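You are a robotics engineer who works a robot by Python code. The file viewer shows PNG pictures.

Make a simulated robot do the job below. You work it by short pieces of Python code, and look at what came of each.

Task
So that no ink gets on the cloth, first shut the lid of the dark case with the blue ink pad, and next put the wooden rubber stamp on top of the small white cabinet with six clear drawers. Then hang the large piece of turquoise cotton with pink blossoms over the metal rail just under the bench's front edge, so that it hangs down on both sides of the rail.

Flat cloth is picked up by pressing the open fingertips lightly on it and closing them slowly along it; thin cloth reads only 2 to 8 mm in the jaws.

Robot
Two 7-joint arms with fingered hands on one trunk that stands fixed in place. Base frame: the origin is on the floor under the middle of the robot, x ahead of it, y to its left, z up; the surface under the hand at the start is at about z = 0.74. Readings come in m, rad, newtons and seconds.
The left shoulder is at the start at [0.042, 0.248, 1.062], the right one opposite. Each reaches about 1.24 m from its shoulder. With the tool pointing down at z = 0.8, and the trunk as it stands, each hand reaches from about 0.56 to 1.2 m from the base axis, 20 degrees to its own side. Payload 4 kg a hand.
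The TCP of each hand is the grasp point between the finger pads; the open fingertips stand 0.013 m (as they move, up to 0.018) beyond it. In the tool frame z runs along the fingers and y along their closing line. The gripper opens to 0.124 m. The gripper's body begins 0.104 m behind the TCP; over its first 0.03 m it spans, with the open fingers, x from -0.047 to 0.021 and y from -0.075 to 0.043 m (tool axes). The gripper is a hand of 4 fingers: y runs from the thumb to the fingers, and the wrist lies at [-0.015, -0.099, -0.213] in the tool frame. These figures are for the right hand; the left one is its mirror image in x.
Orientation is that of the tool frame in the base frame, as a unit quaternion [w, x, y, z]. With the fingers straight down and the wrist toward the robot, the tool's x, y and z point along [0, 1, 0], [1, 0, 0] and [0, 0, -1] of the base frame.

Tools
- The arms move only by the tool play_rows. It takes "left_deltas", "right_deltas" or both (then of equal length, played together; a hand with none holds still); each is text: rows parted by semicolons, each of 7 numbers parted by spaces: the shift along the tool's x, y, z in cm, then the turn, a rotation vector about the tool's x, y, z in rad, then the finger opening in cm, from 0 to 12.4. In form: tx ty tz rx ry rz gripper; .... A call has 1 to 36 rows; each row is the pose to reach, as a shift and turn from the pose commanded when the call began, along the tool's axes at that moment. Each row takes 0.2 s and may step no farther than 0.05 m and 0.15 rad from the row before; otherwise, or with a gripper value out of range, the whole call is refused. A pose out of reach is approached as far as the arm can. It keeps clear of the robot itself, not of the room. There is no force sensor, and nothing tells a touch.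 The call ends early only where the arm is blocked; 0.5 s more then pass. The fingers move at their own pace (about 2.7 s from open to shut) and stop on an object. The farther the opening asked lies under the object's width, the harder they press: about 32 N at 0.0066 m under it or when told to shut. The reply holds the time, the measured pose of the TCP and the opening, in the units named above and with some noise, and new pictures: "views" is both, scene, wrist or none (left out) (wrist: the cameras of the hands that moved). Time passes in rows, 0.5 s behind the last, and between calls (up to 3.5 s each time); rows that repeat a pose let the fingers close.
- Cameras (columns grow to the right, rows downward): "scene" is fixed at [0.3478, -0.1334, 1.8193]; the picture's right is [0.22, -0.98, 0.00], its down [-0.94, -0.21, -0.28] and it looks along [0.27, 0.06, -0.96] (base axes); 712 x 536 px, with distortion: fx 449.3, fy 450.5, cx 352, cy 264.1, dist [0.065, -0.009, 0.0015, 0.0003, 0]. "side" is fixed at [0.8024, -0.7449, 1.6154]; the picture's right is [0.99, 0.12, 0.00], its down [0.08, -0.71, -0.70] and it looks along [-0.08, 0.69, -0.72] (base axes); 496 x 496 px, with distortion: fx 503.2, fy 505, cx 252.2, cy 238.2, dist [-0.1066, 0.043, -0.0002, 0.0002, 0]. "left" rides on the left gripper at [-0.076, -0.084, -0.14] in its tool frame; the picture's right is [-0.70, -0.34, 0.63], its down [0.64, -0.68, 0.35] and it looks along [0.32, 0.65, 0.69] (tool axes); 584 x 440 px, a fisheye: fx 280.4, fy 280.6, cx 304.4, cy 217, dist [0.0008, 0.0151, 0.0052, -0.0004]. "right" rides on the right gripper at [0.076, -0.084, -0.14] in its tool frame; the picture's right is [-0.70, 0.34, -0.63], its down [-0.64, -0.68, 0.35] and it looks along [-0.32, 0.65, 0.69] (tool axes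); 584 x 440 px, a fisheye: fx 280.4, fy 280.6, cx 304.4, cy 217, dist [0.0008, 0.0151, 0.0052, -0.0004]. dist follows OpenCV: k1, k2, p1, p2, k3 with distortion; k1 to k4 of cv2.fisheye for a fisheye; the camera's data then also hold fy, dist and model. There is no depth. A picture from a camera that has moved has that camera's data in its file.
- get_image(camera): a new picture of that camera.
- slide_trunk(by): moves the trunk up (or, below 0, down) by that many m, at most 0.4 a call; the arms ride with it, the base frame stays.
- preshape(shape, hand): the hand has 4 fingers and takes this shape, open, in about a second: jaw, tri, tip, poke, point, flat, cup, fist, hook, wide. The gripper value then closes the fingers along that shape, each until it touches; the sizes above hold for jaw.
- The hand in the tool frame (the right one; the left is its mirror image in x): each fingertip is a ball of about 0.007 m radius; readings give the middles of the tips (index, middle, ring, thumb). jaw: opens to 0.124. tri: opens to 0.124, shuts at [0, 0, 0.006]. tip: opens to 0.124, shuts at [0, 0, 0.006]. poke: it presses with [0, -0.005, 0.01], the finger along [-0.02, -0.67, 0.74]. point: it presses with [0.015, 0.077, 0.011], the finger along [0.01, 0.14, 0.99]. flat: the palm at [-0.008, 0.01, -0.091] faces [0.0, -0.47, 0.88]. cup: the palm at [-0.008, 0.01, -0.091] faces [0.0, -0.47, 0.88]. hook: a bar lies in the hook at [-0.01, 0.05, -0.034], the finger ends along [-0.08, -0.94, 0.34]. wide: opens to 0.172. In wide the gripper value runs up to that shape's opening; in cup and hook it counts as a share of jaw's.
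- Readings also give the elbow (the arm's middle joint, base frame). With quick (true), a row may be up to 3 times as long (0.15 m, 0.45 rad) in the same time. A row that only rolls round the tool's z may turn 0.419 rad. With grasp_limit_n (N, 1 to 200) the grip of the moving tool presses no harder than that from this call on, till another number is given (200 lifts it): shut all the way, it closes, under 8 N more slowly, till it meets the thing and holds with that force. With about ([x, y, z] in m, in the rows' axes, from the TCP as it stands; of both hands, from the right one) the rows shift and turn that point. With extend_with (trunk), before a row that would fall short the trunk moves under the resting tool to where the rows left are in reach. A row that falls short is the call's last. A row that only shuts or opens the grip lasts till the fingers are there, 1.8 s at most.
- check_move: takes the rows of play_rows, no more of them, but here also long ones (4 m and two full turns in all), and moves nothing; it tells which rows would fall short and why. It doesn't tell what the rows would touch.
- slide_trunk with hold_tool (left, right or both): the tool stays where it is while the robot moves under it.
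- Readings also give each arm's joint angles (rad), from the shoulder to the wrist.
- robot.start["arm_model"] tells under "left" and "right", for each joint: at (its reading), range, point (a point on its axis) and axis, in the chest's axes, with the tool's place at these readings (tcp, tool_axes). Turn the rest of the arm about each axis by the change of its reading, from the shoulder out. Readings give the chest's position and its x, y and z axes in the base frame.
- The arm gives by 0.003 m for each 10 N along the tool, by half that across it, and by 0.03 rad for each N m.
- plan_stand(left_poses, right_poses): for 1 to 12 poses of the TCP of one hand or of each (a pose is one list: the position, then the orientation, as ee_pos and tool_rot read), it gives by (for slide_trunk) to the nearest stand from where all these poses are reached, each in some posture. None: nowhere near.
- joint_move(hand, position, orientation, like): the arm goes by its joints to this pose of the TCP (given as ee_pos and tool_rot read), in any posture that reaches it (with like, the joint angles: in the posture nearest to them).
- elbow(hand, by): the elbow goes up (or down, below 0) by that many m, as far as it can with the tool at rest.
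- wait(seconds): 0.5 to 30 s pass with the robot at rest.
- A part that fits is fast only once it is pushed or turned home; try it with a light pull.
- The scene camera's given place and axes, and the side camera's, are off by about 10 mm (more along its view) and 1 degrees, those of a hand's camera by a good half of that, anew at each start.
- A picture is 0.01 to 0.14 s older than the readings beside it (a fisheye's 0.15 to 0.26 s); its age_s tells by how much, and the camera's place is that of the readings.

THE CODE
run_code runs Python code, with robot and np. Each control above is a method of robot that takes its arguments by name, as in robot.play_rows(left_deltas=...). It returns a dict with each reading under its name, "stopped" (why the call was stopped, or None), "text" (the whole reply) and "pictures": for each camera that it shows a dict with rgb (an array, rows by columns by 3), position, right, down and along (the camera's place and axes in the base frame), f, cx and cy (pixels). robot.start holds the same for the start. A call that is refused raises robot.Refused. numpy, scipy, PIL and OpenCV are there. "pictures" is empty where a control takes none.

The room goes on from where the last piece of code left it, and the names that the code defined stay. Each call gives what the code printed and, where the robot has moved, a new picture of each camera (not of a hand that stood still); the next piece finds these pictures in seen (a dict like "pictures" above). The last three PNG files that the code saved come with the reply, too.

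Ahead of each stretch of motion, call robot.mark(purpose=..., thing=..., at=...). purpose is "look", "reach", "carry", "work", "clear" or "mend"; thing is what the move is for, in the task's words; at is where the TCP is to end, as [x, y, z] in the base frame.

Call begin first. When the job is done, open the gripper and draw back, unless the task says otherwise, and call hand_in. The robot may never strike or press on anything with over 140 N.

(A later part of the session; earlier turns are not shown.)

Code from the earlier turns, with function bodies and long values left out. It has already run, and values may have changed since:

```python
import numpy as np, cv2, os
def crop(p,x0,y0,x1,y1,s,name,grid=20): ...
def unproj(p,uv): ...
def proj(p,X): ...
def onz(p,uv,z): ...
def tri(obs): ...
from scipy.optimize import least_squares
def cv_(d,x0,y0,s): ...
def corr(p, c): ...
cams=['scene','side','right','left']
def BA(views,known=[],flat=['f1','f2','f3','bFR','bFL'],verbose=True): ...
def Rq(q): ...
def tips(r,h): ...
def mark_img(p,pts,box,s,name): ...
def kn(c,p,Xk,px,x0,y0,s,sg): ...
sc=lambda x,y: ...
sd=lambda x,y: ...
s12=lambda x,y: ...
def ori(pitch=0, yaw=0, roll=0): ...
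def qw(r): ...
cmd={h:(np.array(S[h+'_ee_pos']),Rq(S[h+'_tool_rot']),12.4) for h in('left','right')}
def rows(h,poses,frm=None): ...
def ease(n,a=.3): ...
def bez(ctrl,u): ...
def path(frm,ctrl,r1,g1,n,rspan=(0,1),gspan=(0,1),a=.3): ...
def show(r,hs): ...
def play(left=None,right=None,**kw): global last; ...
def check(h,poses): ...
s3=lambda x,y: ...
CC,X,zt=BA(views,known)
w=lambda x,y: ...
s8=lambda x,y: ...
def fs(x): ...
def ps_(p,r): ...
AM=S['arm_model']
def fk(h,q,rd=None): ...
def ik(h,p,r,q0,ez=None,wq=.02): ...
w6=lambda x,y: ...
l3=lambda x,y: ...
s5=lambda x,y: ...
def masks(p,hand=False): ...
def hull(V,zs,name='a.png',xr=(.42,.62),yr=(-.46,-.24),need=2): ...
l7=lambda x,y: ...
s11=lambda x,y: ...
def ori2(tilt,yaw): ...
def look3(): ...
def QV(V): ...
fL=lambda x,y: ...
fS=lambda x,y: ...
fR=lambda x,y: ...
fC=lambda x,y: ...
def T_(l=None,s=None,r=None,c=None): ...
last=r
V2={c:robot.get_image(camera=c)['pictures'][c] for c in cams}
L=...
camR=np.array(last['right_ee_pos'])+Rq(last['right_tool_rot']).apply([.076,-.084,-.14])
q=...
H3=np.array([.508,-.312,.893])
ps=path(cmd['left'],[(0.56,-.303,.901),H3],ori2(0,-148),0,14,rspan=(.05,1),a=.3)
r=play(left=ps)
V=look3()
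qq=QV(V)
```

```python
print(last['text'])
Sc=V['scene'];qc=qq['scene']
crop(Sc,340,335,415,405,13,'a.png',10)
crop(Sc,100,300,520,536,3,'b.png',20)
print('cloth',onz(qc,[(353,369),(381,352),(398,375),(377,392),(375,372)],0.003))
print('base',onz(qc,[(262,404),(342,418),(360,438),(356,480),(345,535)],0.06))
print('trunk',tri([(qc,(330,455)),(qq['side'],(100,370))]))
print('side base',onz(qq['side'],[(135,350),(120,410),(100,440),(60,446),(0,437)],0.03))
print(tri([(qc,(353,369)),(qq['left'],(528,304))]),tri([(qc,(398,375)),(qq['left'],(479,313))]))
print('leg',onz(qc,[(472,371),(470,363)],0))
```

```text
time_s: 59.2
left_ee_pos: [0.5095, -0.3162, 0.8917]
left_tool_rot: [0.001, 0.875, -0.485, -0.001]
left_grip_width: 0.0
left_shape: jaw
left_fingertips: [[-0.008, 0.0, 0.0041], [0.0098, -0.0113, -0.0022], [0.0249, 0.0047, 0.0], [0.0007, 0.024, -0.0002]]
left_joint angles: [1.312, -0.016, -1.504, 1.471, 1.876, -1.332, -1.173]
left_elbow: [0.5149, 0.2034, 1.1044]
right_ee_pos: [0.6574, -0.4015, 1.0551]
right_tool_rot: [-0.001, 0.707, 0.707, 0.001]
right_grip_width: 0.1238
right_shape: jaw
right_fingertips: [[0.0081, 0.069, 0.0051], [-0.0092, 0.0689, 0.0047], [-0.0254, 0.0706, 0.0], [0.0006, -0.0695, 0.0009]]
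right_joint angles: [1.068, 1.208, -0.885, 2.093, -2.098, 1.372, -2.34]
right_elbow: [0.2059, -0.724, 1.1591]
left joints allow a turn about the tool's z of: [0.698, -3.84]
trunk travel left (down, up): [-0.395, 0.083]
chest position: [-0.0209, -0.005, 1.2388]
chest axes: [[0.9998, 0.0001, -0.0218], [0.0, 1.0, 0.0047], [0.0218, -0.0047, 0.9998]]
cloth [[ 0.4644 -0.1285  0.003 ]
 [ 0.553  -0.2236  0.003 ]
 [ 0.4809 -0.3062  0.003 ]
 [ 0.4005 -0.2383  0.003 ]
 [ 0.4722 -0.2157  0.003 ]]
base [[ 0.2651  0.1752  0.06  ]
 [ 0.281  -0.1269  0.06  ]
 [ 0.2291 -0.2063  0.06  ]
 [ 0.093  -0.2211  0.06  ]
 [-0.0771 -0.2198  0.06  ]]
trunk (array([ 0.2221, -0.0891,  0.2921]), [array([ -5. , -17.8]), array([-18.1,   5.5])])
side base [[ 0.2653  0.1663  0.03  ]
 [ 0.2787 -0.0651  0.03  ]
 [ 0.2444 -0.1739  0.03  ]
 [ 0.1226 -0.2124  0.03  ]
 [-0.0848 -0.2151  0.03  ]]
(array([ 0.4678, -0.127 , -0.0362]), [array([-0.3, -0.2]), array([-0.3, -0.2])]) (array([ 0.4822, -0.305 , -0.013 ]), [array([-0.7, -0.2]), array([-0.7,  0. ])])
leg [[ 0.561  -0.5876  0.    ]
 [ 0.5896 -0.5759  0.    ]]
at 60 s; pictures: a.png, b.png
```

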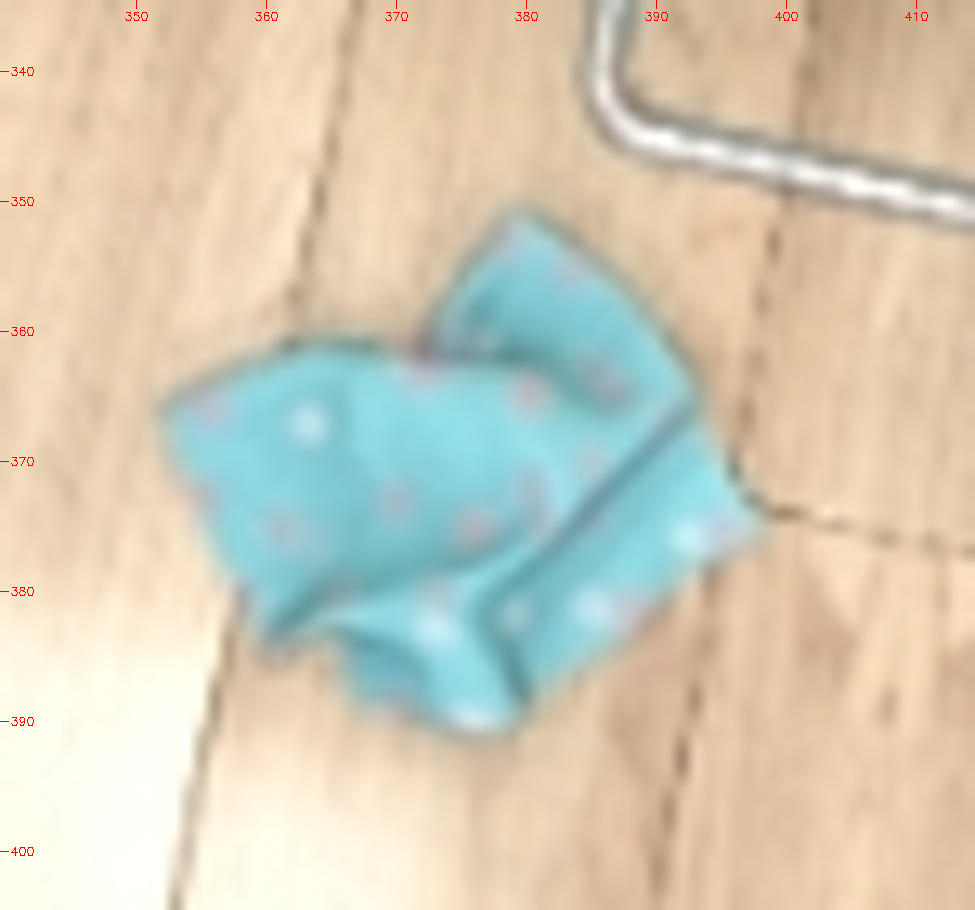

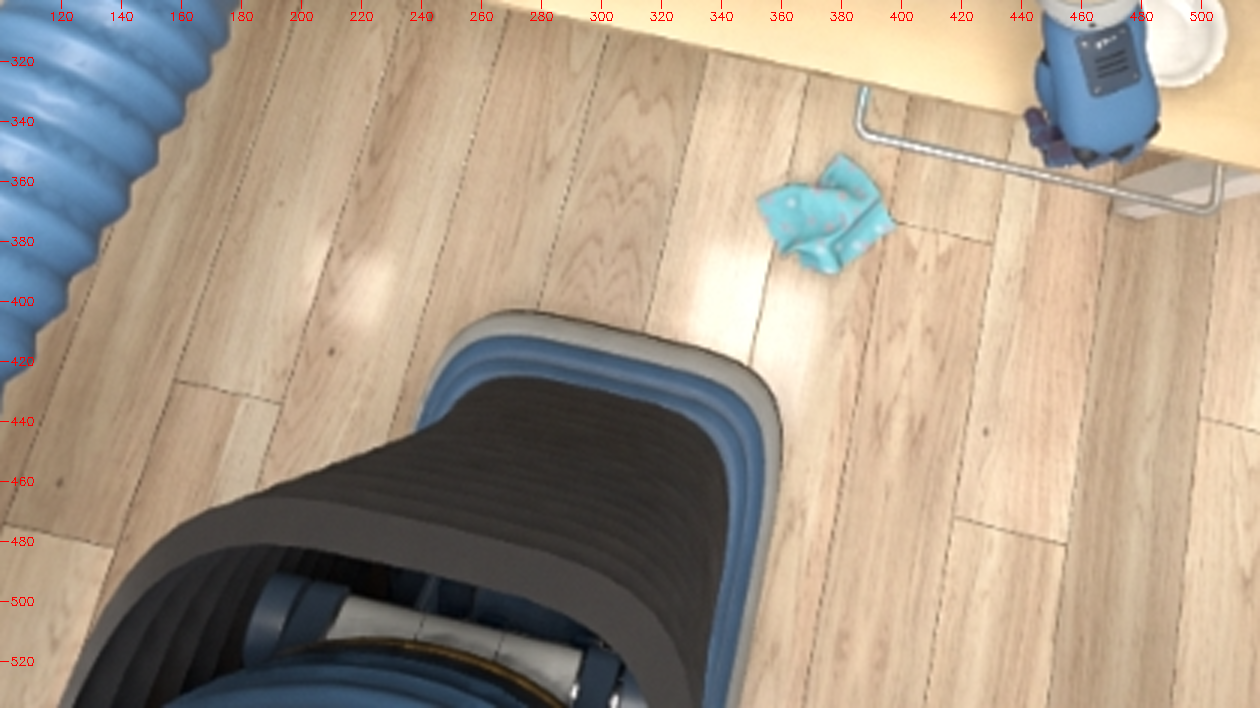

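```python
def chest_at(dz):
    f=-dz/.172;d=dict(last);ang=.022+f*(.158-.022)
    d['chest position']=[-.0209+f*.028,-.002,1.2388+dz];d['chest axes']=[[np.cos(ang),0,-np.sin(ang)],[0,1,0],[np.sin(ang),0,np.cos(ang)]];return d
def ik2(h,p,r,q0,rd,ez=None,wq=.03):
    rg=np.array(AM[h]['range'])
    def f(q):
        a,b,J=fk(h,q,rd);e=list((a-p)*10)+list((b*r.inv()).as_rotvec()*3)+list((q-q0)*wq)
        return e
    s=least_squares(f,np.clip(q0,rg[:,0]+.011,rg[:,1]-.011),bounds=(rg[:,0]+.01,rg[:,1]-.01));a,b,J=fk(h,s.x,rd)
    return s.x,np.linalg.norm(a-p)+.2*(b*r.inv()).magnitude(),J
for h in('left','right'):
    for yaw in(-129,-40,0,51):
        print(h,yaw,robot.plan_stand(**{h+'_poses':[ps_((.45,-.245,.012),ori(0,yaw))]})['text'],end=' | ')
    print()
for dz in(-.17,):
    rd=chest_at(dz)
    for h,y0,y1 in(('left',-148,-129),('right',0,51)):
        q=np.array(last[h+'_joint angles']);print(h,dz)
        for p,f in[((.45,-.33,.92),.1),((.40,-.33,.85),.3),((.39,-.33,.75),.5),((.39,-.33,.6),.7),((.39,-.31,.45),.9),((.41,-.28,.3),1),((.44,-.25,.15),1),((.45,-.245,.012),1)]:
            q,e,J=ik2(h,np.array(p),ori(0,y0+f*(y1-y0)),q,rd);print('  ',p,q.round(2),round(e,3),'elb',J[3].round(2),'wr',J[5].round(2))
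```

```text
left -129 by: -0.3 | left -40 by: -0.3 | left 0 by: None | left 51 by: None | 
right -129 by: -0.3 | right -40 by: None | right 0 by: -0.3 | right 51 by: -0.3 | 
left -0.17
   (0.45, -0.33, 0.92) [ 1.61 -0.06 -1.33  1.64  1.96 -1.4  -0.85] 0.0 elb [0.56 0.18 1.02] wr [ 0.54 -0.29  1.13]
   (0.4, -0.33, 0.85) [ 1.54 -0.04 -1.42  1.76  1.84 -1.27 -0.73] 0.0 elb [0.55 0.19 0.98] wr [ 0.49 -0.28  1.06]
   (0.39, -0.33, 0.75) [ 1.44 -0.02 -1.53  1.78  1.71 -1.16 -0.7 ] 0.0 elb [0.54 0.2  0.92] wr [ 0.47 -0.28  0.96]
   (0.39, -0.33, 0.6) [ 1.3  -0.01 -1.67  1.69  1.56 -1.03 -0.75] 0.0 elb [0.51 0.21 0.85] wr [ 0.47 -0.27  0.81]
   (0.39, -0.31, 0.45) [ 1.15  0.02 -1.78  1.55  1.46 -0.89 -0.84] 0.0 elb [0.47 0.22 0.77] wr [ 0.47 -0.24  0.66]
   (0.41, -0.28, 0.3) [ 0.99  0.02 -1.8   1.29  1.5  -0.8  -1.11] 0.0 elb [0.42 0.22 0.71] wr [ 0.48 -0.21  0.51]
   (0.44, -0.25, 0.15) [ 0.8  -0.09 -1.71  0.8   1.64 -0.81 -1.58] 0.0 elb [0.35 0.17 0.65] wr [ 0.51 -0.18  0.36]
   (0.45, -0.245, 0.012) [ 0.66 -0.34 -1.56  0.15  1.8  -0.76 -2.14] 0.058 elb [0.27 0.04 0.65] wr [ 0.49 -0.16  0.26]
right -0.17
   (0.45, -0.33, 0.92) [ 1.27  1.44 -0.86  2.5  -1.85  1.4  -2.19] 0.046 elb [ 0.13 -0.76  1.05] wr [ 0.4  -0.37  1.15]
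   (0.4, -0.33, 0.85) [ 1.31  1.59 -1.15  2.5  -1.82  1.08 -2.45] 0.086 elb [ 0.07 -0.77  1.07] wr [ 0.39 -0.41  1.07]
   (0.39, -0.33, 0.75) [ 1.25  1.62 -1.44  2.5  -2.07  0.78 -2.57] 0.067 elb [ 0.05 -0.77  1.07] wr [ 0.36 -0.42  0.95]
   (0.39, -0.33, 0.6) [ 1.02  1.52 -1.61  2.46 -2.67  0.62 -2.38] 0.0 elb [ 0.09 -0.77  1.02] wr [ 0.32 -0.4   0.81]
   (0.39, -0.31, 0.45) [ 0.79  1.31 -1.59  2.21 -2.85  0.46 -2.45] 0.0 elb [ 0.14 -0.74  0.93] wr [ 0.33 -0.39  0.66]
   (0.41, -0.28, 0.3) [ 0.61  1.07 -1.49  1.88 -2.85  0.34 -2.61] 0.0 elb [ 0.17 -0.69  0.82] wr [ 0.36 -0.37  0.51]
   (0.44, -0.25, 0.15) [ 0.55  0.81 -1.48  1.48 -2.85  0.18 -2.68] 0.0 elb [ 0.19 -0.6   0.71] wr [ 0.39 -0.34  0.36]
   (0.45, -0.245, 0.012) [ 0.54  0.56 -1.54  0.98 -2.85 -0.07 -2.68] 0.0 elb [ 0.22 -0.49  0.64] wr [ 0.4  -0.33  0.23]
at 63 s; pictures: scene, side
```

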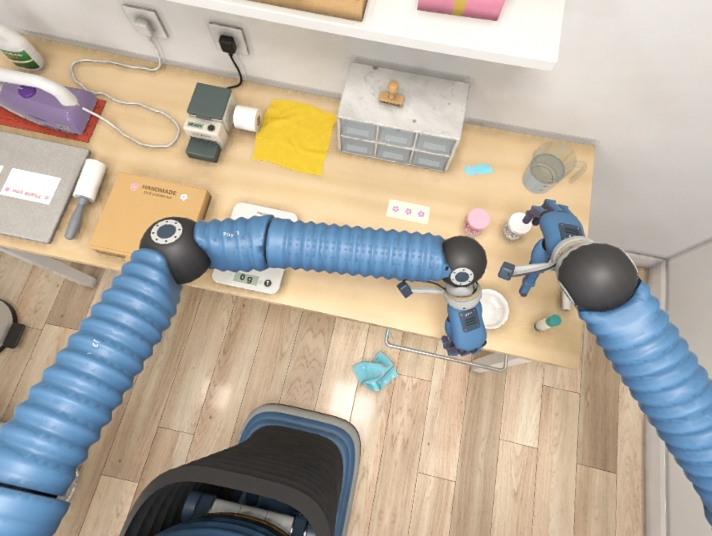

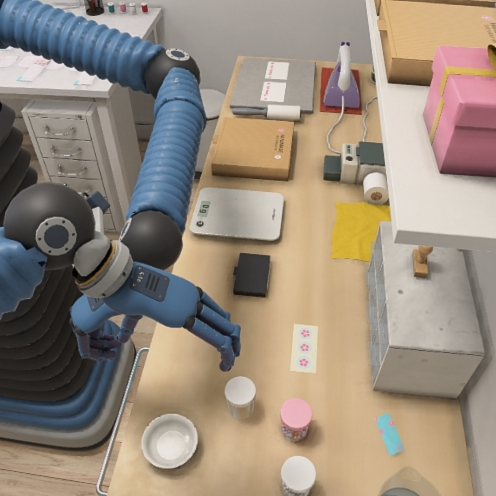

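```python
qf=np.array([.7,1.1,-1.3,2.1,-2.4,1.0,-2.3]);qn=np.array([.7,1.1,-1.3,2.1,.7,-1.0,.8])
rd=chest_at(0)
for nm,q0 in(('flipped',qf),('normal',qn)):
    print(nm)
    for yaw in(-60,-30,0,30,60,90,120,150,180):
        out=[];q=q0.copy();q[6]-=np.radians(yaw-30)*.9;q[4]+=np.radians(yaw-30)*.4
        for p in[(.51,-.35,.90),(.51,-.35,.78),(.43,-.35,.69)]:
            q,e,J=ik2('right',np.array(p),ori(0,yaw),q,rd);out.append('%s e%.3f'%(q[3:].round(2),e))
        print('  ',yaw,*out)
rd=chest_at(-.3)
for nm,q0 in(('flipped',np.array([.5,.6,-1.4,1.4,-2.6,.3,-2.6])),('normal',np.array([.5,.6,-1.4,1.4,.5,-.3,.5]))):
    print(nm)
    for yaw in(-40,0,25,51,90,140):
        q=q0.copy();q[6]-=np.radians(yaw-30)*.9
        q,e,J=ik2('right',np.array((.45,-.245,.012)),ori(0,yaw),q,rd);print('  ',yaw,q.round(2),round(e,3),J[3].round(2))
```

```text
flipped
   -60 [ 2.35 -2.43  1.98 -1.04] e0.000 [ 2.25 -2.61  1.84 -0.99] e0.000 [ 2.27 -2.79  1.77 -0.86] e0.000
   -30 [ 2.41 -2.52  1.6  -1.5 ] e0.000 [ 2.3  -2.74  1.48 -1.43] e0.000 [ 2.31 -2.85  1.31 -0.79] e0.008
   0 [ 2.4  -2.44  1.18 -1.98] e0.000 [ 2.29 -2.69  1.06 -1.9 ] e0.000 [ 2.3  -2.85  1.15 -2.51] e0.002
   30 [ 2.32 -2.11  0.85 -2.65] e0.000 [ 2.22 -2.35  0.71 -2.58] e0.000 [ 2.24 -2.71  0.6  -2.36] e0.000
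   60 [ 2.29 -1.92  0.53 -2.99] e0.057 [ 2.16 -2.06  0.31 -2.99] e0.031 [ 2.15 -2.22  0.21 -2.99] e0.002
   90 [ 2.34 -2.17  0.48 -2.99] e0.171 [ 2.18 -2.39  0.27 -2.99] e0.135 [ 2.15 -2.57  0.18 -2.99] e0.099
   120 [ 2.38 -2.43  0.46 -2.99] e0.283 [ 2.03 -2.85 -0.13 -2.99] e0.228 [ 2.06 -2.85 -0.01 -2.99] e0.196
   150 [ 2.49 -2.48  0.58 -2.99] e0.397 [ 1.74 -2.85 -0.68 -2.99] e0.324 [ 2.   -2.85 -0.06 -2.99] e0.319
   180 [ 1.94  0.62  1.16 -0.77] e0.022 [ 1.86  0.75  1.06 -0.78] e0.013 [ 1.93  0.93  0.92 -0.93] e0.021
normal
   -60 [ 2.35  0.71 -1.98  2.09] e0.000 [ 2.25  0.53 -1.84  2.15] e0.000 [ 2.27  0.35 -1.77  2.28] e0.000
   -30 [ 2.41  0.62 -1.6   1.64] e0.000 [ 2.3   0.4  -1.48  1.71] e0.000 [ 2.31  0.17 -1.42  1.86] e0.000
   0 [ 2.4   0.7  -1.18  1.16] e0.000 [ 2.29  0.45 -1.06  1.24] e0.000 [ 2.3   0.15 -0.99  1.43] e0.000
   30 [ 2.32  1.03 -0.85  0.49] e0.000 [ 2.22  0.79 -0.71  0.56] e0.000 [ 2.23  0.43 -0.6   0.78] e0.000
   60 [ 2.21  1.56 -0.84 -0.35] e0.000 [ 2.11  1.43 -0.69 -0.4 ] e0.000 [ 2.14  1.22 -0.5  -0.33] e0.000
   90 [ 2.09  1.86 -1.12 -0.97] e0.000 [ 2.    1.77 -0.99 -1.08] e0.000 [ 2.05  1.69 -0.8  -1.13] e0.000
   120 [ 2.    1.96 -1.45 -1.4 ] e0.000 [ 1.91  1.85 -1.34 -1.51] e0.000 [ 1.97  1.76 -1.16 -1.57] e0.000
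   150 [ 1.96  1.95 -1.74 -1.77] e0.000 [ 1.87  1.82 -1.62 -1.88] e0.000 [ 1.94  1.71 -1.46 -1.91] e0.000
   180 [ 1.97  1.86 -1.96 -2.15] e0.000 [ 1.88  1.7  -1.84 -2.25] e0.000 [ 1.95  1.58 -1.68 -2.25] e0.000
flipped
   -40 [ 1.23  0.4  -2.52  1.53 -2.85  1.22 -0.27] 0.0 [ 0.45 -0.43  0.64]
   0 [-0.06  0.29 -0.21  1.53 -2.85  0.52 -2.99] 0.047 [-0.06 -0.39  0.44]
   25 [ 0.07  0.54 -0.57  1.53 -2.85  0.45 -2.99] 0.005 [ 0.01 -0.5   0.48]
   51 [ 0.54  0.8  -1.32  1.48 -2.66  0.21 -2.97] 0.0 [ 0.18 -0.6   0.56]
   90 [ 1.25  0.6  -2.41  1.38 -2.59 -0.21 -2.92] 0.0 [ 0.42 -0.52  0.67]
   140 [ 1.28  0.45 -2.56  1.26 -2.85 -0.41 -2.99] 0.116 [ 0.45 -0.46  0.66]
normal
   -40 [ 0.47  0.64 -1.28  1.54 -0.22 -1.25  2.07] 0.0 [ 0.16 -0.53  0.51]
   0 [ 0.27  0.67 -1.    1.56 -0.35 -0.72  1.39] 0.0 [ 0.09 -0.55  0.51]
   25 [ 0.24  0.69 -0.91  1.53 -0.03 -0.43  0.72] 0.0 [ 0.08 -0.56  0.51]
   51 [ 0.54  0.8  -1.32  1.48  0.49 -0.21  0.17] 0.0 [ 0.18 -0.6   0.56]
   90 [ 0.48  0.72 -1.07  1.38  1.51 -0.66 -1.47] 0.0 [ 0.17 -0.57  0.53]
   140 [ 0.64  0.63 -1.21  1.26  1.45 -1.16 -2.08] 0.0 [ 0.24 -0.53  0.53]
at 63 s; pictures: none, as the robot has not moved
```

```python
cmd['right']=(np.array(last['right_ee_pos']),Rq(last['right_tool_rot']),12.4)
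NL=26
pl=path(cmd['left'],[(0.53,-.15,.92),(0.60,0.03,1.04)],ori(0,-85),9,15,gspan=(0,.8));pl+= [pl[-1]]*(NL-len(pl))
pr=[cmd['right']]*4+path(cmd['right'],[(0.44,-0.52,1.02),(0.36,-0.50,0.88),(0.36,-0.46,0.60)],ori(0,50),6,NL-4,rspan=(0,.6),gspan=(0,.6),a=.25)
print(robot.check_move(left_deltas=rows('left',pl),right_deltas=rows('right',pr))['text'])
def handpts(h,p,r_,g_=6):
    m=1 if h=='right' else -1
    P=np.array([[.008,g_/200+.007,.005,.008],[-.025,g_/200+.007,0,.008],[0,-g_/200-.008,.005,.009],[.01,g_/200+.035,-.04,.01],[-.035,g_/200+.035,-.04,.01],[.01,.04,-.09,.015],[-.035,.04,-.09,.015],[-.015,-.055,-.17,.045],[-.015,-.099,-.213,.05],[.076,-.084,-.14,.025],[0,-.04,-.07,.02]])
    P[:,0]*=m;return p+r_.apply(P[:,:3]),P[:,3]
def clear_furn(Pw,rad):
    d1=np.linalg.norm(Pw-np.c_[np.full(len(Pw),.496),np.clip(Pw[:,1],-.5,-.2),np.full(len(Pw),.683)],axis=1)-.005
    d2=np.linalg.norm(Pw-np.clip(Pw,[.53,-.66,.70],[1.14,1.0,.74]),axis=1)
    return np.min(np.minimum(d1,d2)-rad)
q=np.array(last['right_joint angles'])
for a,b in zip(pl,pr):
    A,ra=handpts('left',*a);Bp,rb=handpts('right',*b);q,e,J=ik2('right',b[0],b[1],q,last)
    print(b[0],'hands %.3f'%np.min(np.linalg.norm(A[:,None]-Bp[None],axis=2)-ra[:,None]-rb[None]),'furn %.3f'%clear_furn(Bp,rb),q.round(2),J[3].round(2))
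q=np.array(last['left_joint angles'])
for dz in(0,-.1,-.2,-.25,-.3):
    q,e,J=ik2('left',pl[-1][0],pl[-1][1],q,chest_at(dz));print(dz,q.round(2),J[3])
```

```text
right hand would fall short: row 23, 24, 25, 26 (row 23: joint 1 at its end (1 is at the shoulder); short by 0.005 m and 0.0 rad; another posture of the arm reaches the last pose; with extend_with the robot looks for a place from which the rows are in reach)
left fingertips at the last pose, as now bent (base frame): [[0.593, 0.026, 1.034], [0.61, 0.039, 1.04], [0.626, 0.025, 1.038], [0.604, 0.003, 1.038]]
right fingertips at the last pose, as now bent (base frame): [[0.398, -0.402, 0.598], [0.411, -0.413, 0.598], [0.424, -0.423, 0.603], [0.315, -0.513, 0.602]]
[ 0.6574 -0.4015  1.0551] hands 0.035 furn 0.301 [ 1.06  1.2  -0.89  2.08 -2.1   1.36 -2.35] [ 0.21 -0.73  1.15]
[ 0.6574 -0.4015  1.0551] hands 0.043 furn 0.301 [ 1.06  1.2  -0.89  2.08 -2.1   1.36 -2.35] [ 0.21 -0.73  1.15]
[ 0.6574 -0.4015  1.0551] hands 0.059 furn 0.301 [ 1.06  1.2  -0.89  2.08 -2.1   1.36 -2.35] [ 0.21 -0.73  1.15]
[ 0.6574 -0.4015  1.0551] hands 0.083 furn 0.301 [ 1.06  1.2  -0.89  2.08 -2.1   1.36 -2.35] [ 0.21 -0.73  1.15]
[ 0.653  -0.4039  1.0544] hands 0.112 furn 0.300 [ 1.06  1.22 -0.89  2.09 -2.09  1.35 -2.36] [ 0.2  -0.73  1.15]
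[ 0.6431 -0.4092  1.0526] hands 0.145 furn 0.299 [ 1.05  1.25 -0.88  2.1  -2.07  1.32 -2.38] [ 0.19 -0.74  1.16]
[ 0.6275 -0.4174  1.0494] hands 0.177 furn 0.295 [ 1.03  1.29 -0.88  2.13 -2.03  1.27 -2.43] [ 0.17 -0.74  1.17]
[ 0.6062 -0.4281  1.0442] hands 0.207 furn 0.290 [ 1.    1.36 -0.88  2.16 -1.99  1.21 -2.49] [ 0.14 -0.75  1.18]
[ 0.5794 -0.441   1.036 ] hands 0.250 furn 0.282 [ 0.97  1.45 -0.89  2.19 -1.92  1.11 -2.57] [ 0.1  -0.76  1.2 ]
[ 0.5481 -0.4548  1.0235] hands 0.274 furn 0.271 [ 0.94  1.54 -0.91  2.23 -1.85  0.99 -2.68] [ 0.06 -0.77  1.23]
[ 0.5169 -0.4671  1.0072] hands 0.304 furn 0.254 [ 0.91  1.64 -0.96  2.26 -1.78  0.88 -2.81] [ 0.02 -0.77  1.26]
[ 0.4874 -0.4771  0.9868] hands 0.334 furn 0.234 [ 0.88  1.71 -1.01  2.28 -1.71  0.77 -2.96] [-0.01 -0.77  1.28]
[ 0.4605 -0.4844  0.9621] hands 0.363 furn 0.212 [-0.04  2.13 -0.47  2.31 -1.58  0.18 -2.99] [ 0.06 -0.7   1.5 ]
[ 0.4368 -0.489   0.9337] hands 0.390 furn 0.190 [-0.29  2.38 -0.52  2.3  -1.85 -0.21 -2.75] [ 0.15 -0.63  1.57]
[ 0.417  -0.4909  0.9022] hands 0.411 furn 0.167 [-0.33  2.33 -0.54  2.29 -1.91 -0.24 -2.82] [ 0.16 -0.64  1.55]
[ 0.401  -0.4907  0.8685] hands 0.429 furn 0.145 [-0.39  2.28 -0.54  2.28 -1.97 -0.25 -2.88] [ 0.17 -0.66  1.52]
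[ 0.3884 -0.4889  0.8335] hands 0.446 furn 0.128 [-0.45  2.21 -0.52  2.26 -2.01 -0.23 -2.95] [ 0.17 -0.68  1.49]
[ 0.3788 -0.4858  0.7976] hands 0.460 furn 0.115 [-0.45  2.08 -0.5   2.24 -2.05 -0.13 -2.99] [ 0.15 -0.72  1.43]
[ 0.3716 -0.4818  0.7613] hands 0.476 furn 0.099 [-0.47  1.95 -0.47  2.22 -2.12 -0.05 -2.99] [ 0.13 -0.74  1.38]
[ 0.3665 -0.4773  0.7246] hands 0.492 furn 0.083 [-0.54  1.85 -0.4   2.18 -2.19  0.01 -2.99] [ 0.11 -0.76  1.33]
[ 0.3631 -0.4725  0.6886] hands 0.509 furn 0.064 [-0.71  1.77 -0.25  2.14 -2.25  0.04 -2.99] [ 0.1  -0.76  1.28]
[ 0.3613 -0.4683  0.6582] hands 0.522 furn 0.053 [-0.98  1.72  0.01  2.1  -2.29  0.07 -2.99] [ 0.1  -0.77  1.25]
[ 0.3604 -0.4649  0.634 ] hands 0.532 furn 0.053 [-1.14  1.74  0.13  2.08 -2.85  0.04 -2.43] [ 0.11 -0.76  1.24]
[ 0.3601 -0.4623  0.6163] hands 0.541 furn 0.057 [-1.14  1.74  0.12  2.07 -2.85  0.03 -2.44] [ 0.11 -0.76  1.24]
[ 0.36   -0.4607  0.605 ] hands 0.546 furn 0.062 [-1.14  1.73  0.12  2.06 -2.85  0.02 -2.44] [ 0.11 -0.76  1.24]
[ 0.36 -0.46  0.6 ] hands 0.549 furn 0.064 [-1.14  1.73  0.11  2.06 -2.85  0.02 -2.45] [ 0.11 -0.76  1.24]
0 [ 1.4   0.73 -1.32  1.99  1.66 -1.12 -0.26] [0.4203 0.5666 1.1721]
-0.1 [ 1.58  0.71 -1.22  2.01  1.76 -1.23 -0.19] [0.4453 0.5612 1.1118]
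-0.2 [ 1.76  0.68 -1.13  1.97  1.86 -1.34 -0.14] [0.4713 0.5477 1.0553]
-0.25 [ 1.85  0.65 -1.09  1.94  1.91 -1.4  -0.11] [0.4839 0.5379 1.0287]
-0.3 [ 1.95  0.62 -1.05  1.89  1.95 -1.45 -0.09] [0.4958 0.5264 1.0032]
at 65 s; pictures: scene, side
```

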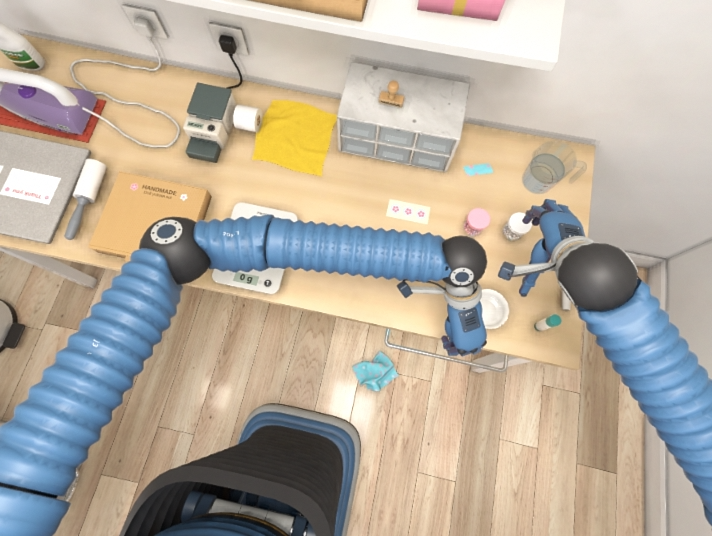

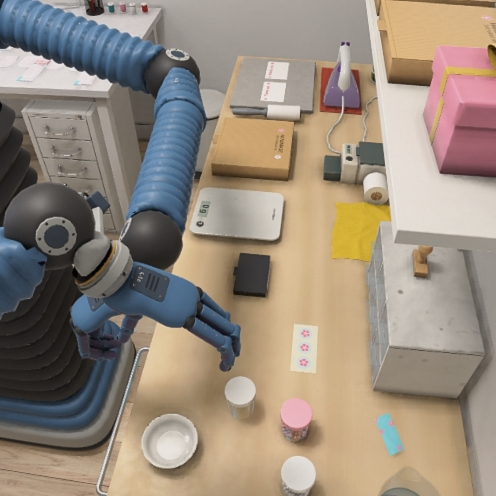

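```python
qa=np.array(last['right_joint angles']);pa=fk('right',qa)[0]
for tgt,yaw in(((.34,-.52,.86),45),((.36,-.48,.85),50),((.33,-.55,.80),50)):
    qb,e,J=ik2('right',np.array(tgt),ori(0,yaw),np.array([.7,1.3,-1.2,2.2,1.,-.6,0]),last,wq=.02);print(tgt,qb.round(2),e,J[3])
    for u in np.linspace(0,1,11):
        p,r_,J=fk('right',qa+(qb-qa)*u);Bp,rb=handpts('right',p,r_,12);A,ra=handpts('left',*pl[-1])
        d=np.array(tgt)-pa;t=np.clip((p-pa)@d/(d@d),0,1)
        print('   ',p,'dev %.2f'%np.linalg.norm(p-pa-t*d),'furn %.3f'%clear_furn(Bp,rb),'hands %.2f'%np.min(np.linalg.norm(A[:,None]-Bp[None],axis=2)-ra[:,None]-rb[None]),'maxx %.2f minz %.2f'%(Bp[:,0].max(),Bp[:,2].min()),J[3].round(2))
```

```text
(0.34, -0.52, 0.86) [ 0.92  1.92 -1.48  2.31  1.79 -0.45 -0.67] 7.802276851603706e-05 [-0.0984 -0.7526  1.3284]
    [ 0.6529 -0.3992  1.0601] dev 0.00 furn 0.306 hands 0.26 maxx 0.75 minz 1.05 [ 0.21 -0.73  1.15]
    [ 0.5907 -0.3322  1.0382] dev 0.08 furn 0.265 hands 0.26 maxx 0.69 minz 1.01 [ 0.18 -0.74  1.16]
    [ 0.5394 -0.2803  1.0578] dev 0.15 furn 0.260 hands 0.21 maxx 0.64 minz 1.01 [ 0.15 -0.75  1.18]
    [ 0.5193 -0.2556  1.1023] dev 0.20 furn 0.264 hands 0.18 maxx 0.60 minz 1.01 [ 0.11 -0.76  1.19]
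    [ 0.5348 -0.2662  1.1443] dev 0.20 furn 0.286 hands 0.18 maxx 0.58 minz 1.04 [ 0.08 -0.77  1.21]
    [ 0.5712 -0.312   1.1568] dev 0.15 furn 0.304 hands 0.21 maxx 0.59 minz 1.05 [ 0.05 -0.77  1.23]
    [ 0.6014 -0.3824  1.1255] dev 0.08 furn 0.288 hands 0.25 maxx 0.61 minz 1.04 [ 0.02 -0.77  1.25]
    [ 0.5979 -0.4579  1.0553] dev 0.05 furn 0.256 hands 0.29 maxx 0.61 minz 1.01 [-0.01 -0.77  1.27]
    [ 0.5462 -0.5157  0.9683] dev 0.07 furn 0.201 hands 0.35 maxx 0.57 minz 0.95 [-0.04 -0.77  1.29]
    [ 0.4522 -0.5379  0.8945] dev 0.06 furn 0.148 hands 0.42 maxx 0.50 minz 0.89 [-0.07 -0.76  1.31]
    [ 0.34 -0.52  0.86] dev 0.00 furn 0.165 hands 0.46 maxx 0.43 minz 0.85 [-0.1  -0.75  1.33]
(0.36, -0.48, 0.85) [ 0.81  1.83 -1.37  2.33  1.71 -0.45 -0.6 ] 6.991839817304689e-05 [-0.0534 -0.763   1.3128]
    [ 0.6529 -0.3992  1.0601] dev 0.00 furn 0.306 hands 0.26 maxx 0.75 minz 1.05 [ 0.21 -0.73  1.15]
    [ 0.5923 -0.3279  1.0375] dev 0.08 furn 0.264 hands 0.26 maxx 0.69 minz 1.01 [ 0.18 -0.74  1.16]
    [ 0.5415 -0.2722  1.0562] dev 0.16 furn 0.259 hands 0.20 maxx 0.64 minz 1.01 [ 0.15 -0.75  1.17]
    [ 0.5205 -0.2437  1.0996] dev 0.20 furn 0.261 hands 0.16 maxx 0.60 minz 1.01 [ 0.12 -0.76  1.18]
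    [ 0.5346 -0.2491  1.1406] dev 0.21 furn 0.282 hands 0.16 maxx 0.58 minz 1.03 [ 0.1  -0.76  1.2 ]
    [ 0.5707 -0.2876  1.1525] dev 0.17 furn 0.299 hands 0.18 maxx 0.59 minz 1.05 [ 0.07 -0.77  1.21]
    [ 0.6033 -0.3488  1.121 ] dev 0.09 furn 0.284 hands 0.22 maxx 0.61 minz 1.03 [ 0.04 -0.77  1.23]
    [ 0.6052 -0.4156  1.0506] dev 0.02 furn 0.252 hands 0.26 maxx 0.62 minz 1.00 [ 0.02 -0.77  1.25]
    [ 0.5605 -0.4683  0.9627] dev 0.05 furn 0.197 hands 0.31 maxx 0.58 minz 0.95 [-0.01 -0.77  1.27]
    [ 0.4718 -0.4915  0.8871] dev 0.05 furn 0.138 hands 0.37 maxx 0.52 minz 0.88 [-0.03 -0.77  1.29]
    [ 0.36 -0.48  0.85] dev 0.00 furn 0.146 hands 0.42 maxx 0.45 minz 0.84 [-0.05 -0.76  1.31]
(0.33, -0.55, 0.8) [ 1.01  1.87 -1.67  2.2   1.95 -0.44 -0.99] 9.769681834275655e-05 [-0.0891 -0.7589  1.2995]
    [ 0.6529 -0.3992  1.0601] dev 0.00 furn 0.306 hands 0.26 maxx 0.75 minz 1.05 [ 0.21 -0.73  1.15]
    [ 0.5905 -0.332   1.0326] dev 0.09 furn 0.259 hands 0.26 maxx 0.69 minz 1.01 [ 0.18 -0.74  1.16]
    [ 0.5405 -0.2806  1.0488] dev 0.16 furn 0.251 hands 0.21 maxx 0.64 minz 1.00 [ 0.15 -0.75  1.18]
    [ 0.5248 -0.258   1.0906] dev 0.19 furn 0.253 hands 0.18 maxx 0.61 minz 1.00 [ 0.12 -0.76  1.19]
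    [ 0.5469 -0.2732  1.1281] dev 0.18 furn 0.270 hands 0.18 maxx 0.60 minz 1.02 [ 0.09 -0.77  1.2 ]
    [ 0.5892 -0.3266  1.1327] dev 0.12 furn 0.280 hands 0.22 maxx 0.61 minz 1.03 [ 0.06 -0.77  1.22]
    [ 0.6208 -0.4063  1.0905] dev 0.04 furn 0.250 hands 0.27 maxx 0.63 minz 1.00 [ 0.03 -0.77  1.23]
    [ 0.6123 -0.4902  1.0085] dev 0.07 furn 0.202 hands 0.33 maxx 0.62 minz 0.95 [ 0.   -0.77  1.25]
    [ 0.5508 -0.5521  0.9122] dev 0.10 furn 0.139 hands 0.40 maxx 0.57 minz 0.89 [-0.03 -0.77  1.27]
    [ 0.4468 -0.573   0.8339] dev 0.08 furn 0.095 hands 0.47 maxx 0.49 minz 0.82 [-0.06 -0.77  1.28]
    [ 0.33 -0.55  0.8 ] dev 0.00 furn 0.140 hands 0.51 maxx 0.42 minz 0.79 [-0.09 -0.76  1.3 ]
at 65 s; pictures: none, as the robot has not moved
```

```python
for yaw,pit in((28,0),(25,-12),(35,-10)):
    pr=[cmd['right']]*4+path(cmd['right'],[(0.45,-0.47,1.02),(0.375,-0.46,0.88),(0.375,-0.44,0.64)],ori(pit,yaw),6,NL-4,rspan=(0,.8),gspan=(0,.6),a=.25)
    print(yaw,pit,robot.check_move(left_deltas=rows('left',pl),right_deltas=rows('right',pr))['text'].split('\n')[0])
    q=np.array(last['right_joint angles']);mf=9
    for i,b in enumerate(pr):
        Bp,rb=handpts('right',*b);q,e,J=ik2('right',b[0],b[1],q,last);mf=min(mf,clear_furn(Bp,rb))
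        if i%5==0:print('  ',b[0],q.round(2),J[3].round(2))
    print('  furn',mf)
    rd=chest_at(-.24);qa,e,J=ik2('right',pr[-1][0]-[0,0,.24],pr[-1][1],q,rd);pa=fk('right',qa,rd)[0];print('  low',qa.round(2),e)
    tgt=np.array([.44,-.26,.16]);qb,e,J=ik2('right',tgt,ori(0,51),np.array([.5,.9,-1.3,1.6,.4,-.3,.3]),rd);print('  tgt',qb.round(2),e)
    tr=np.array([fk('right',qa+(qb-qa)*u,rd)[0] for u in np.linspace(0,1,9)]);print(tr.round(2).tolist())
```

```text
28 0 every row is in reach
   [ 0.6574 -0.4015  1.0551] [ 1.06  1.2  -0.89  2.08 -2.1   1.36 -2.35] [ 0.21 -0.73  1.15]
   [ 0.6435 -0.4061  1.0525] [ 1.05  1.24 -0.88  2.11 -2.08  1.34 -2.36] [ 0.19 -0.73  1.16]
   [ 0.5238 -0.4397  1.008 ] [ 0.91  1.56 -0.94  2.32 -2.    1.03 -2.43] [ 0.05 -0.77  1.23]
   [ 0.4161 -0.4548  0.883 ] [ 0.76  1.76 -1.21  2.41 -2.25  0.6  -2.47] [-0.02 -0.77  1.29]
   [ 0.3782 -0.4465  0.7206] [ 0.65  1.61 -1.45  2.27 -2.73  0.4  -2.3 ] [ 0.02 -0.77  1.23]
   [ 0.375 -0.44   0.64 ] [-0.17  1.46 -0.7   2.16 -2.85  0.4  -2.3 ] [ 0.02 -0.77  1.15]
  furn 0.03219217907167245
  low [-0.57  1.41 -0.14  2.21 -2.85  0.4  -2.37] 0.00017466192098545934
  tgt [ 0.53  0.94 -1.34  1.71  0.44 -0.31  0.28] 7.662855705001386e-06
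[[0.38, -0.44, 0.4], [0.35, -0.38, 0.39], [0.37, -0.33, 0.4], [0.42, -0.32, 0.4], [0.47, -0.32, 0.38], [0.5, -0.33, 0.32], [0.5, -0.33, 0.26], [0.47, -0.3, 0.2], [0.44, -0.26, 0.16]]
25 -12 every row is in reach
   [ 0.6574 -0.4015  1.0551] [ 1.06  1.2  -0.89  2.08 -2.1   1.36 -2.35] [ 0.21 -0.73  1.15]
   [ 0.6435 -0.4061  1.0525] [ 1.05  1.24 -0.89  2.1  -2.08  1.35 -2.36] [ 0.19 -0.73  1.16]
   [ 0.5238 -0.4397  1.008 ] [ 0.93  1.52 -0.93  2.29 -1.97  1.13 -2.45] [ 0.07 -0.77  1.22]
   [ 0.4161 -0.4548  0.883 ] [ 0.76  1.69 -1.14  2.39 -2.1   0.81 -2.53] [ 0.   -0.77  1.27]
   [ 0.3782 -0.4465  0.7206] [ 0.6   1.55 -1.31  2.27 -2.38  0.67 -2.53] [ 0.05 -0.77  1.2 ]
   [ 0.375 -0.44   0.64 ] [ 0.53  1.44 -1.36  2.16 -2.55  0.62 -2.44] [ 0.07 -0.76  1.15]
  furn 0.02603033934210812
  low [ 0.59  1.49 -1.28  2.21 -2.65  0.6  -2.36] 1.3753863726659978e-05
  tgt [ 0.53  0.94 -1.34  1.71  0.44 -0.31  0.28] 7.662855705001386e-06
[[0.38, -0.44, 0.4], [0.36, -0.36, 0.39], [0.38, -0.29, 0.4], [0.43, -0.26, 0.41], [0.49, -0.25, 0.39], [0.53, -0.27, 0.34], [0.53, -0.29, 0.28], [0.49, -0.29, 0.21], [0.44, -0.26, 0.16]]
35 -10 every row is in reach
   [ 0.6574 -0.4015  1.0551] [ 1.06  1.2  -0.89  2.08 -2.1   1.36 -2.35] [ 0.21 -0.73  1.15]
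   [ 0.6435 -0.4061  1.0525] [ 1.05  1.24 -0.89  2.1  -2.08  1.34 -2.36] [ 0.19 -0.73  1.16]
   [ 0.5238 -0.4397  1.008 ] [ 0.93  1.53 -0.93  2.29 -1.94  1.09 -2.51] [ 0.06 -0.77  1.22]
   [ 0.4161 -0.4548  0.883 ] [ 0.76  1.71 -1.14  2.38 -2.03  0.74 -2.7 ] [-0.   -0.77  1.28]
   [ 0.3782 -0.4465  0.7206] [ 0.6   1.56 -1.31  2.25 -2.27  0.58 -2.79] [ 0.04 -0.77  1.21]
   [ 0.375 -0.44   0.64 ] [ 0.53  1.45 -1.36  2.14 -2.45  0.52 -2.69] [ 0.07 -0.76  1.16]
  furn 0.027701435368975333
  low [ 0.59  1.5  -1.28  2.2  -2.56  0.5  -2.6 ] 1.8535300239774477e-05
  tgt [ 0.53  0.94 -1.34  1.71  0.44 -0.31  0.28] 7.662855705001386e-06
[[0.38, -0.44, 0.4], [0.36, -0.36, 0.39], [0.39, -0.29, 0.4], [0.44, -0.26, 0.41], [0.5, -0.27, 0.39], [0.53, -0.29, 0.34], [0.53, -0.3, 0.27], [0.49, -0.3, 0.21], [0.44, -0.26, 0.16]]
at 69 s; pictures: scene, side
```

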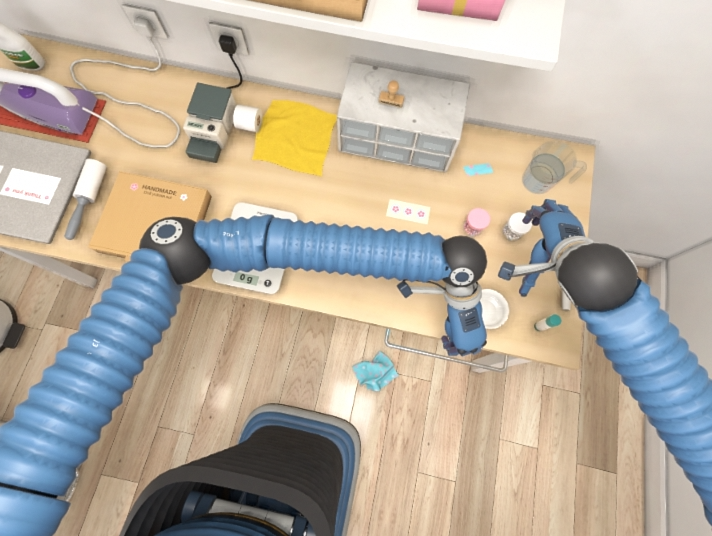

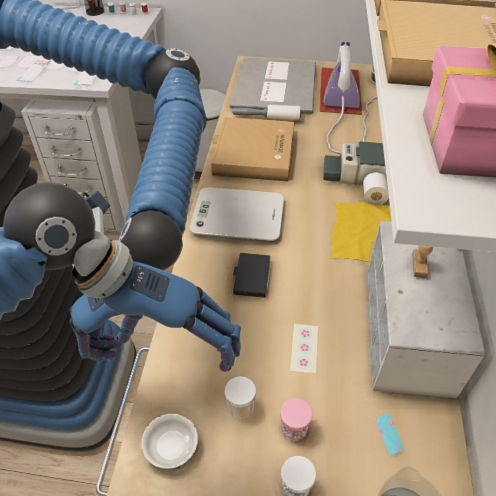

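```python
pr=[cmd['right']]*4+path(cmd['right'],[(0.44,-0.48,1.02),(0.355,-0.48,0.88),(0.355,-0.45,0.64)],ori(-10,35),5.5,NL-4,rspan=(0,.8),gspan=(0,.6),a=.25)
t=robot.check_move(left_deltas=rows('left',pl),right_deltas=rows('right',pr))['text'];print(t, min(clear_furn(*handpts('right',*b)) for b in pr))
assert t.startswith('every')
robot.mark(purpose='mend',thing='large turquoise cloth, which fell to the floor',at=[0.355,-0.45,0.64])
r=play(left=pl,right=pr)
```

```text
every row is in reach
left fingertips at the last pose, as now bent (base frame): [[0.593, 0.026, 1.034], [0.61, 0.039, 1.04], [0.626, 0.025, 1.038], [0.604, 0.003, 1.038]]
right fingertips at the last pose, as now bent (base frame): [[0.405, -0.405, 0.626], [0.415, -0.419, 0.626], [0.426, -0.432, 0.63], [0.299, -0.489, 0.654]] 0.04970391228518674
t 77.0 stopped None
left pos [0.6005 0.0298 1.0388] err [ 0.0005 -0.0002 -0.0012] roterr [-0.0021  0.0019 -0.0032] grip 0.0906
 tips [[0.5964, -0.0231, 1.0337], [0.6135, -0.0207, 1.0341], [0.6298, -0.0199, 1.0384], [0.597, 0.084, 1.0312]] 
 tool tips [[-0.0085, 0.0524, 0.0052], [0.0087, 0.0514, 0.0048], [0.025, 0.052, 0.0004], [0.0011, -0.0543, 0.0075]] 
 elbow [0.419, 0.5702, 1.1979] q [1.473, 0.742, -1.395, 2.005, 1.691, -1.063, -0.264]
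right pos [ 0.3557 -0.4513  0.6422] err [ 0.0007 -0.0013  0.0022] roterr [-0.0023 -0.0016  0.0006] grip 0.0554
 tips [[0.3777, -0.4256, 0.6316], [0.3877, -0.4408, 0.6308], [0.3987, -0.4517, 0.6358], [0.3254, -0.4712, 0.6421]] 
 tool tips [[0.0084, 0.0341, 0.0047], [-0.0097, 0.0337, 0.0057], [-0.025, 0.0356, 0.0003], [0.0011, -0.0357, 0.0064]] 
 elbow [0.0513, -0.7621, 1.1774] q [0.471, 1.503, -1.328, 2.173, -2.487, 0.494, -2.663]
at 77 s; pictures: scene, right, left, side
```

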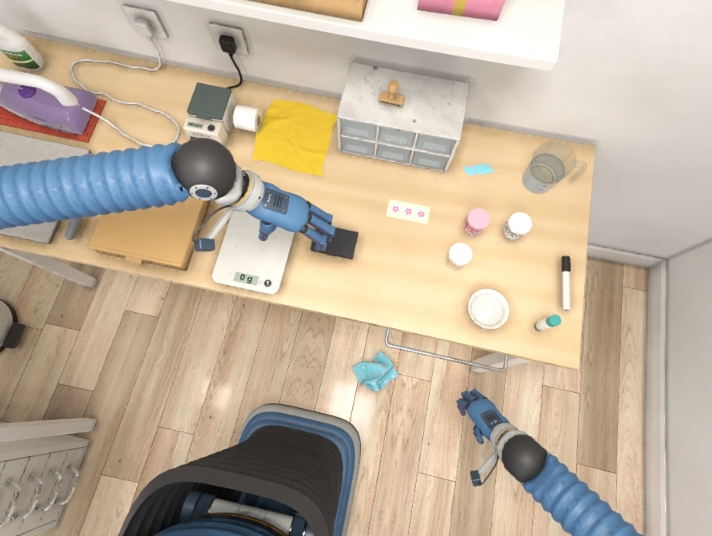

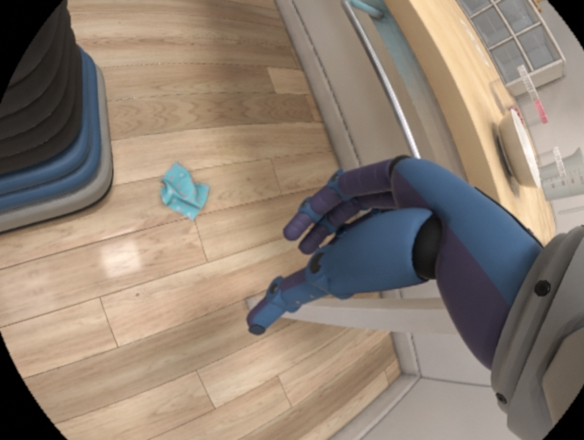

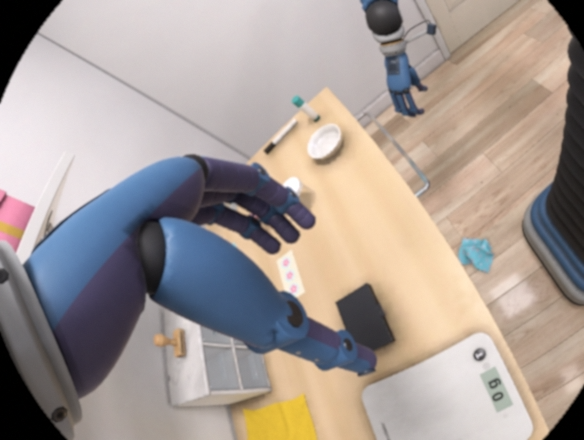

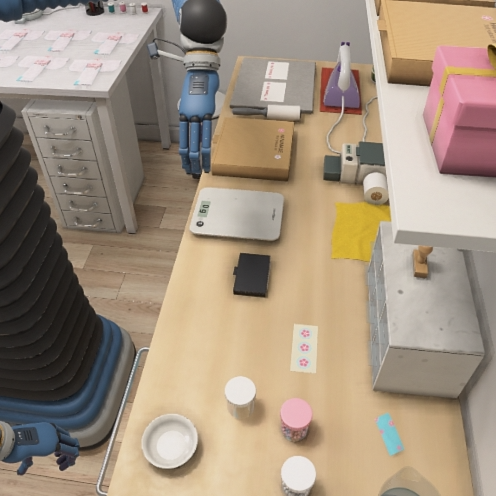

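```python
P7=robot.get_image(camera='right')['pictures']['right'];q7=corr(P7,CC['right'])
crop(P7,290,0,520,200,5,'a.png',10)
crop(P7,145,150,225,230,12,'b.png',10)
pts=[(.496,y,.683) for y in np.arange(-.42,-.19,.04)]+[(.532,y,.74) for y in np.arange(-.42,-.19,.04)]+[(.532,y,.715) for y in np.arange(-.42,-.19,.04)]
mark_img(q7,pts,(290,0,520,200),5,'c.png');
print(robot.plan_stand(right_poses=[ps_((.45,-.245,.012),ori(0,51))])['text'])
```

```text
by: -0.3
at 77 s; pictures: scene, side, a.png, b.png, c.png
```

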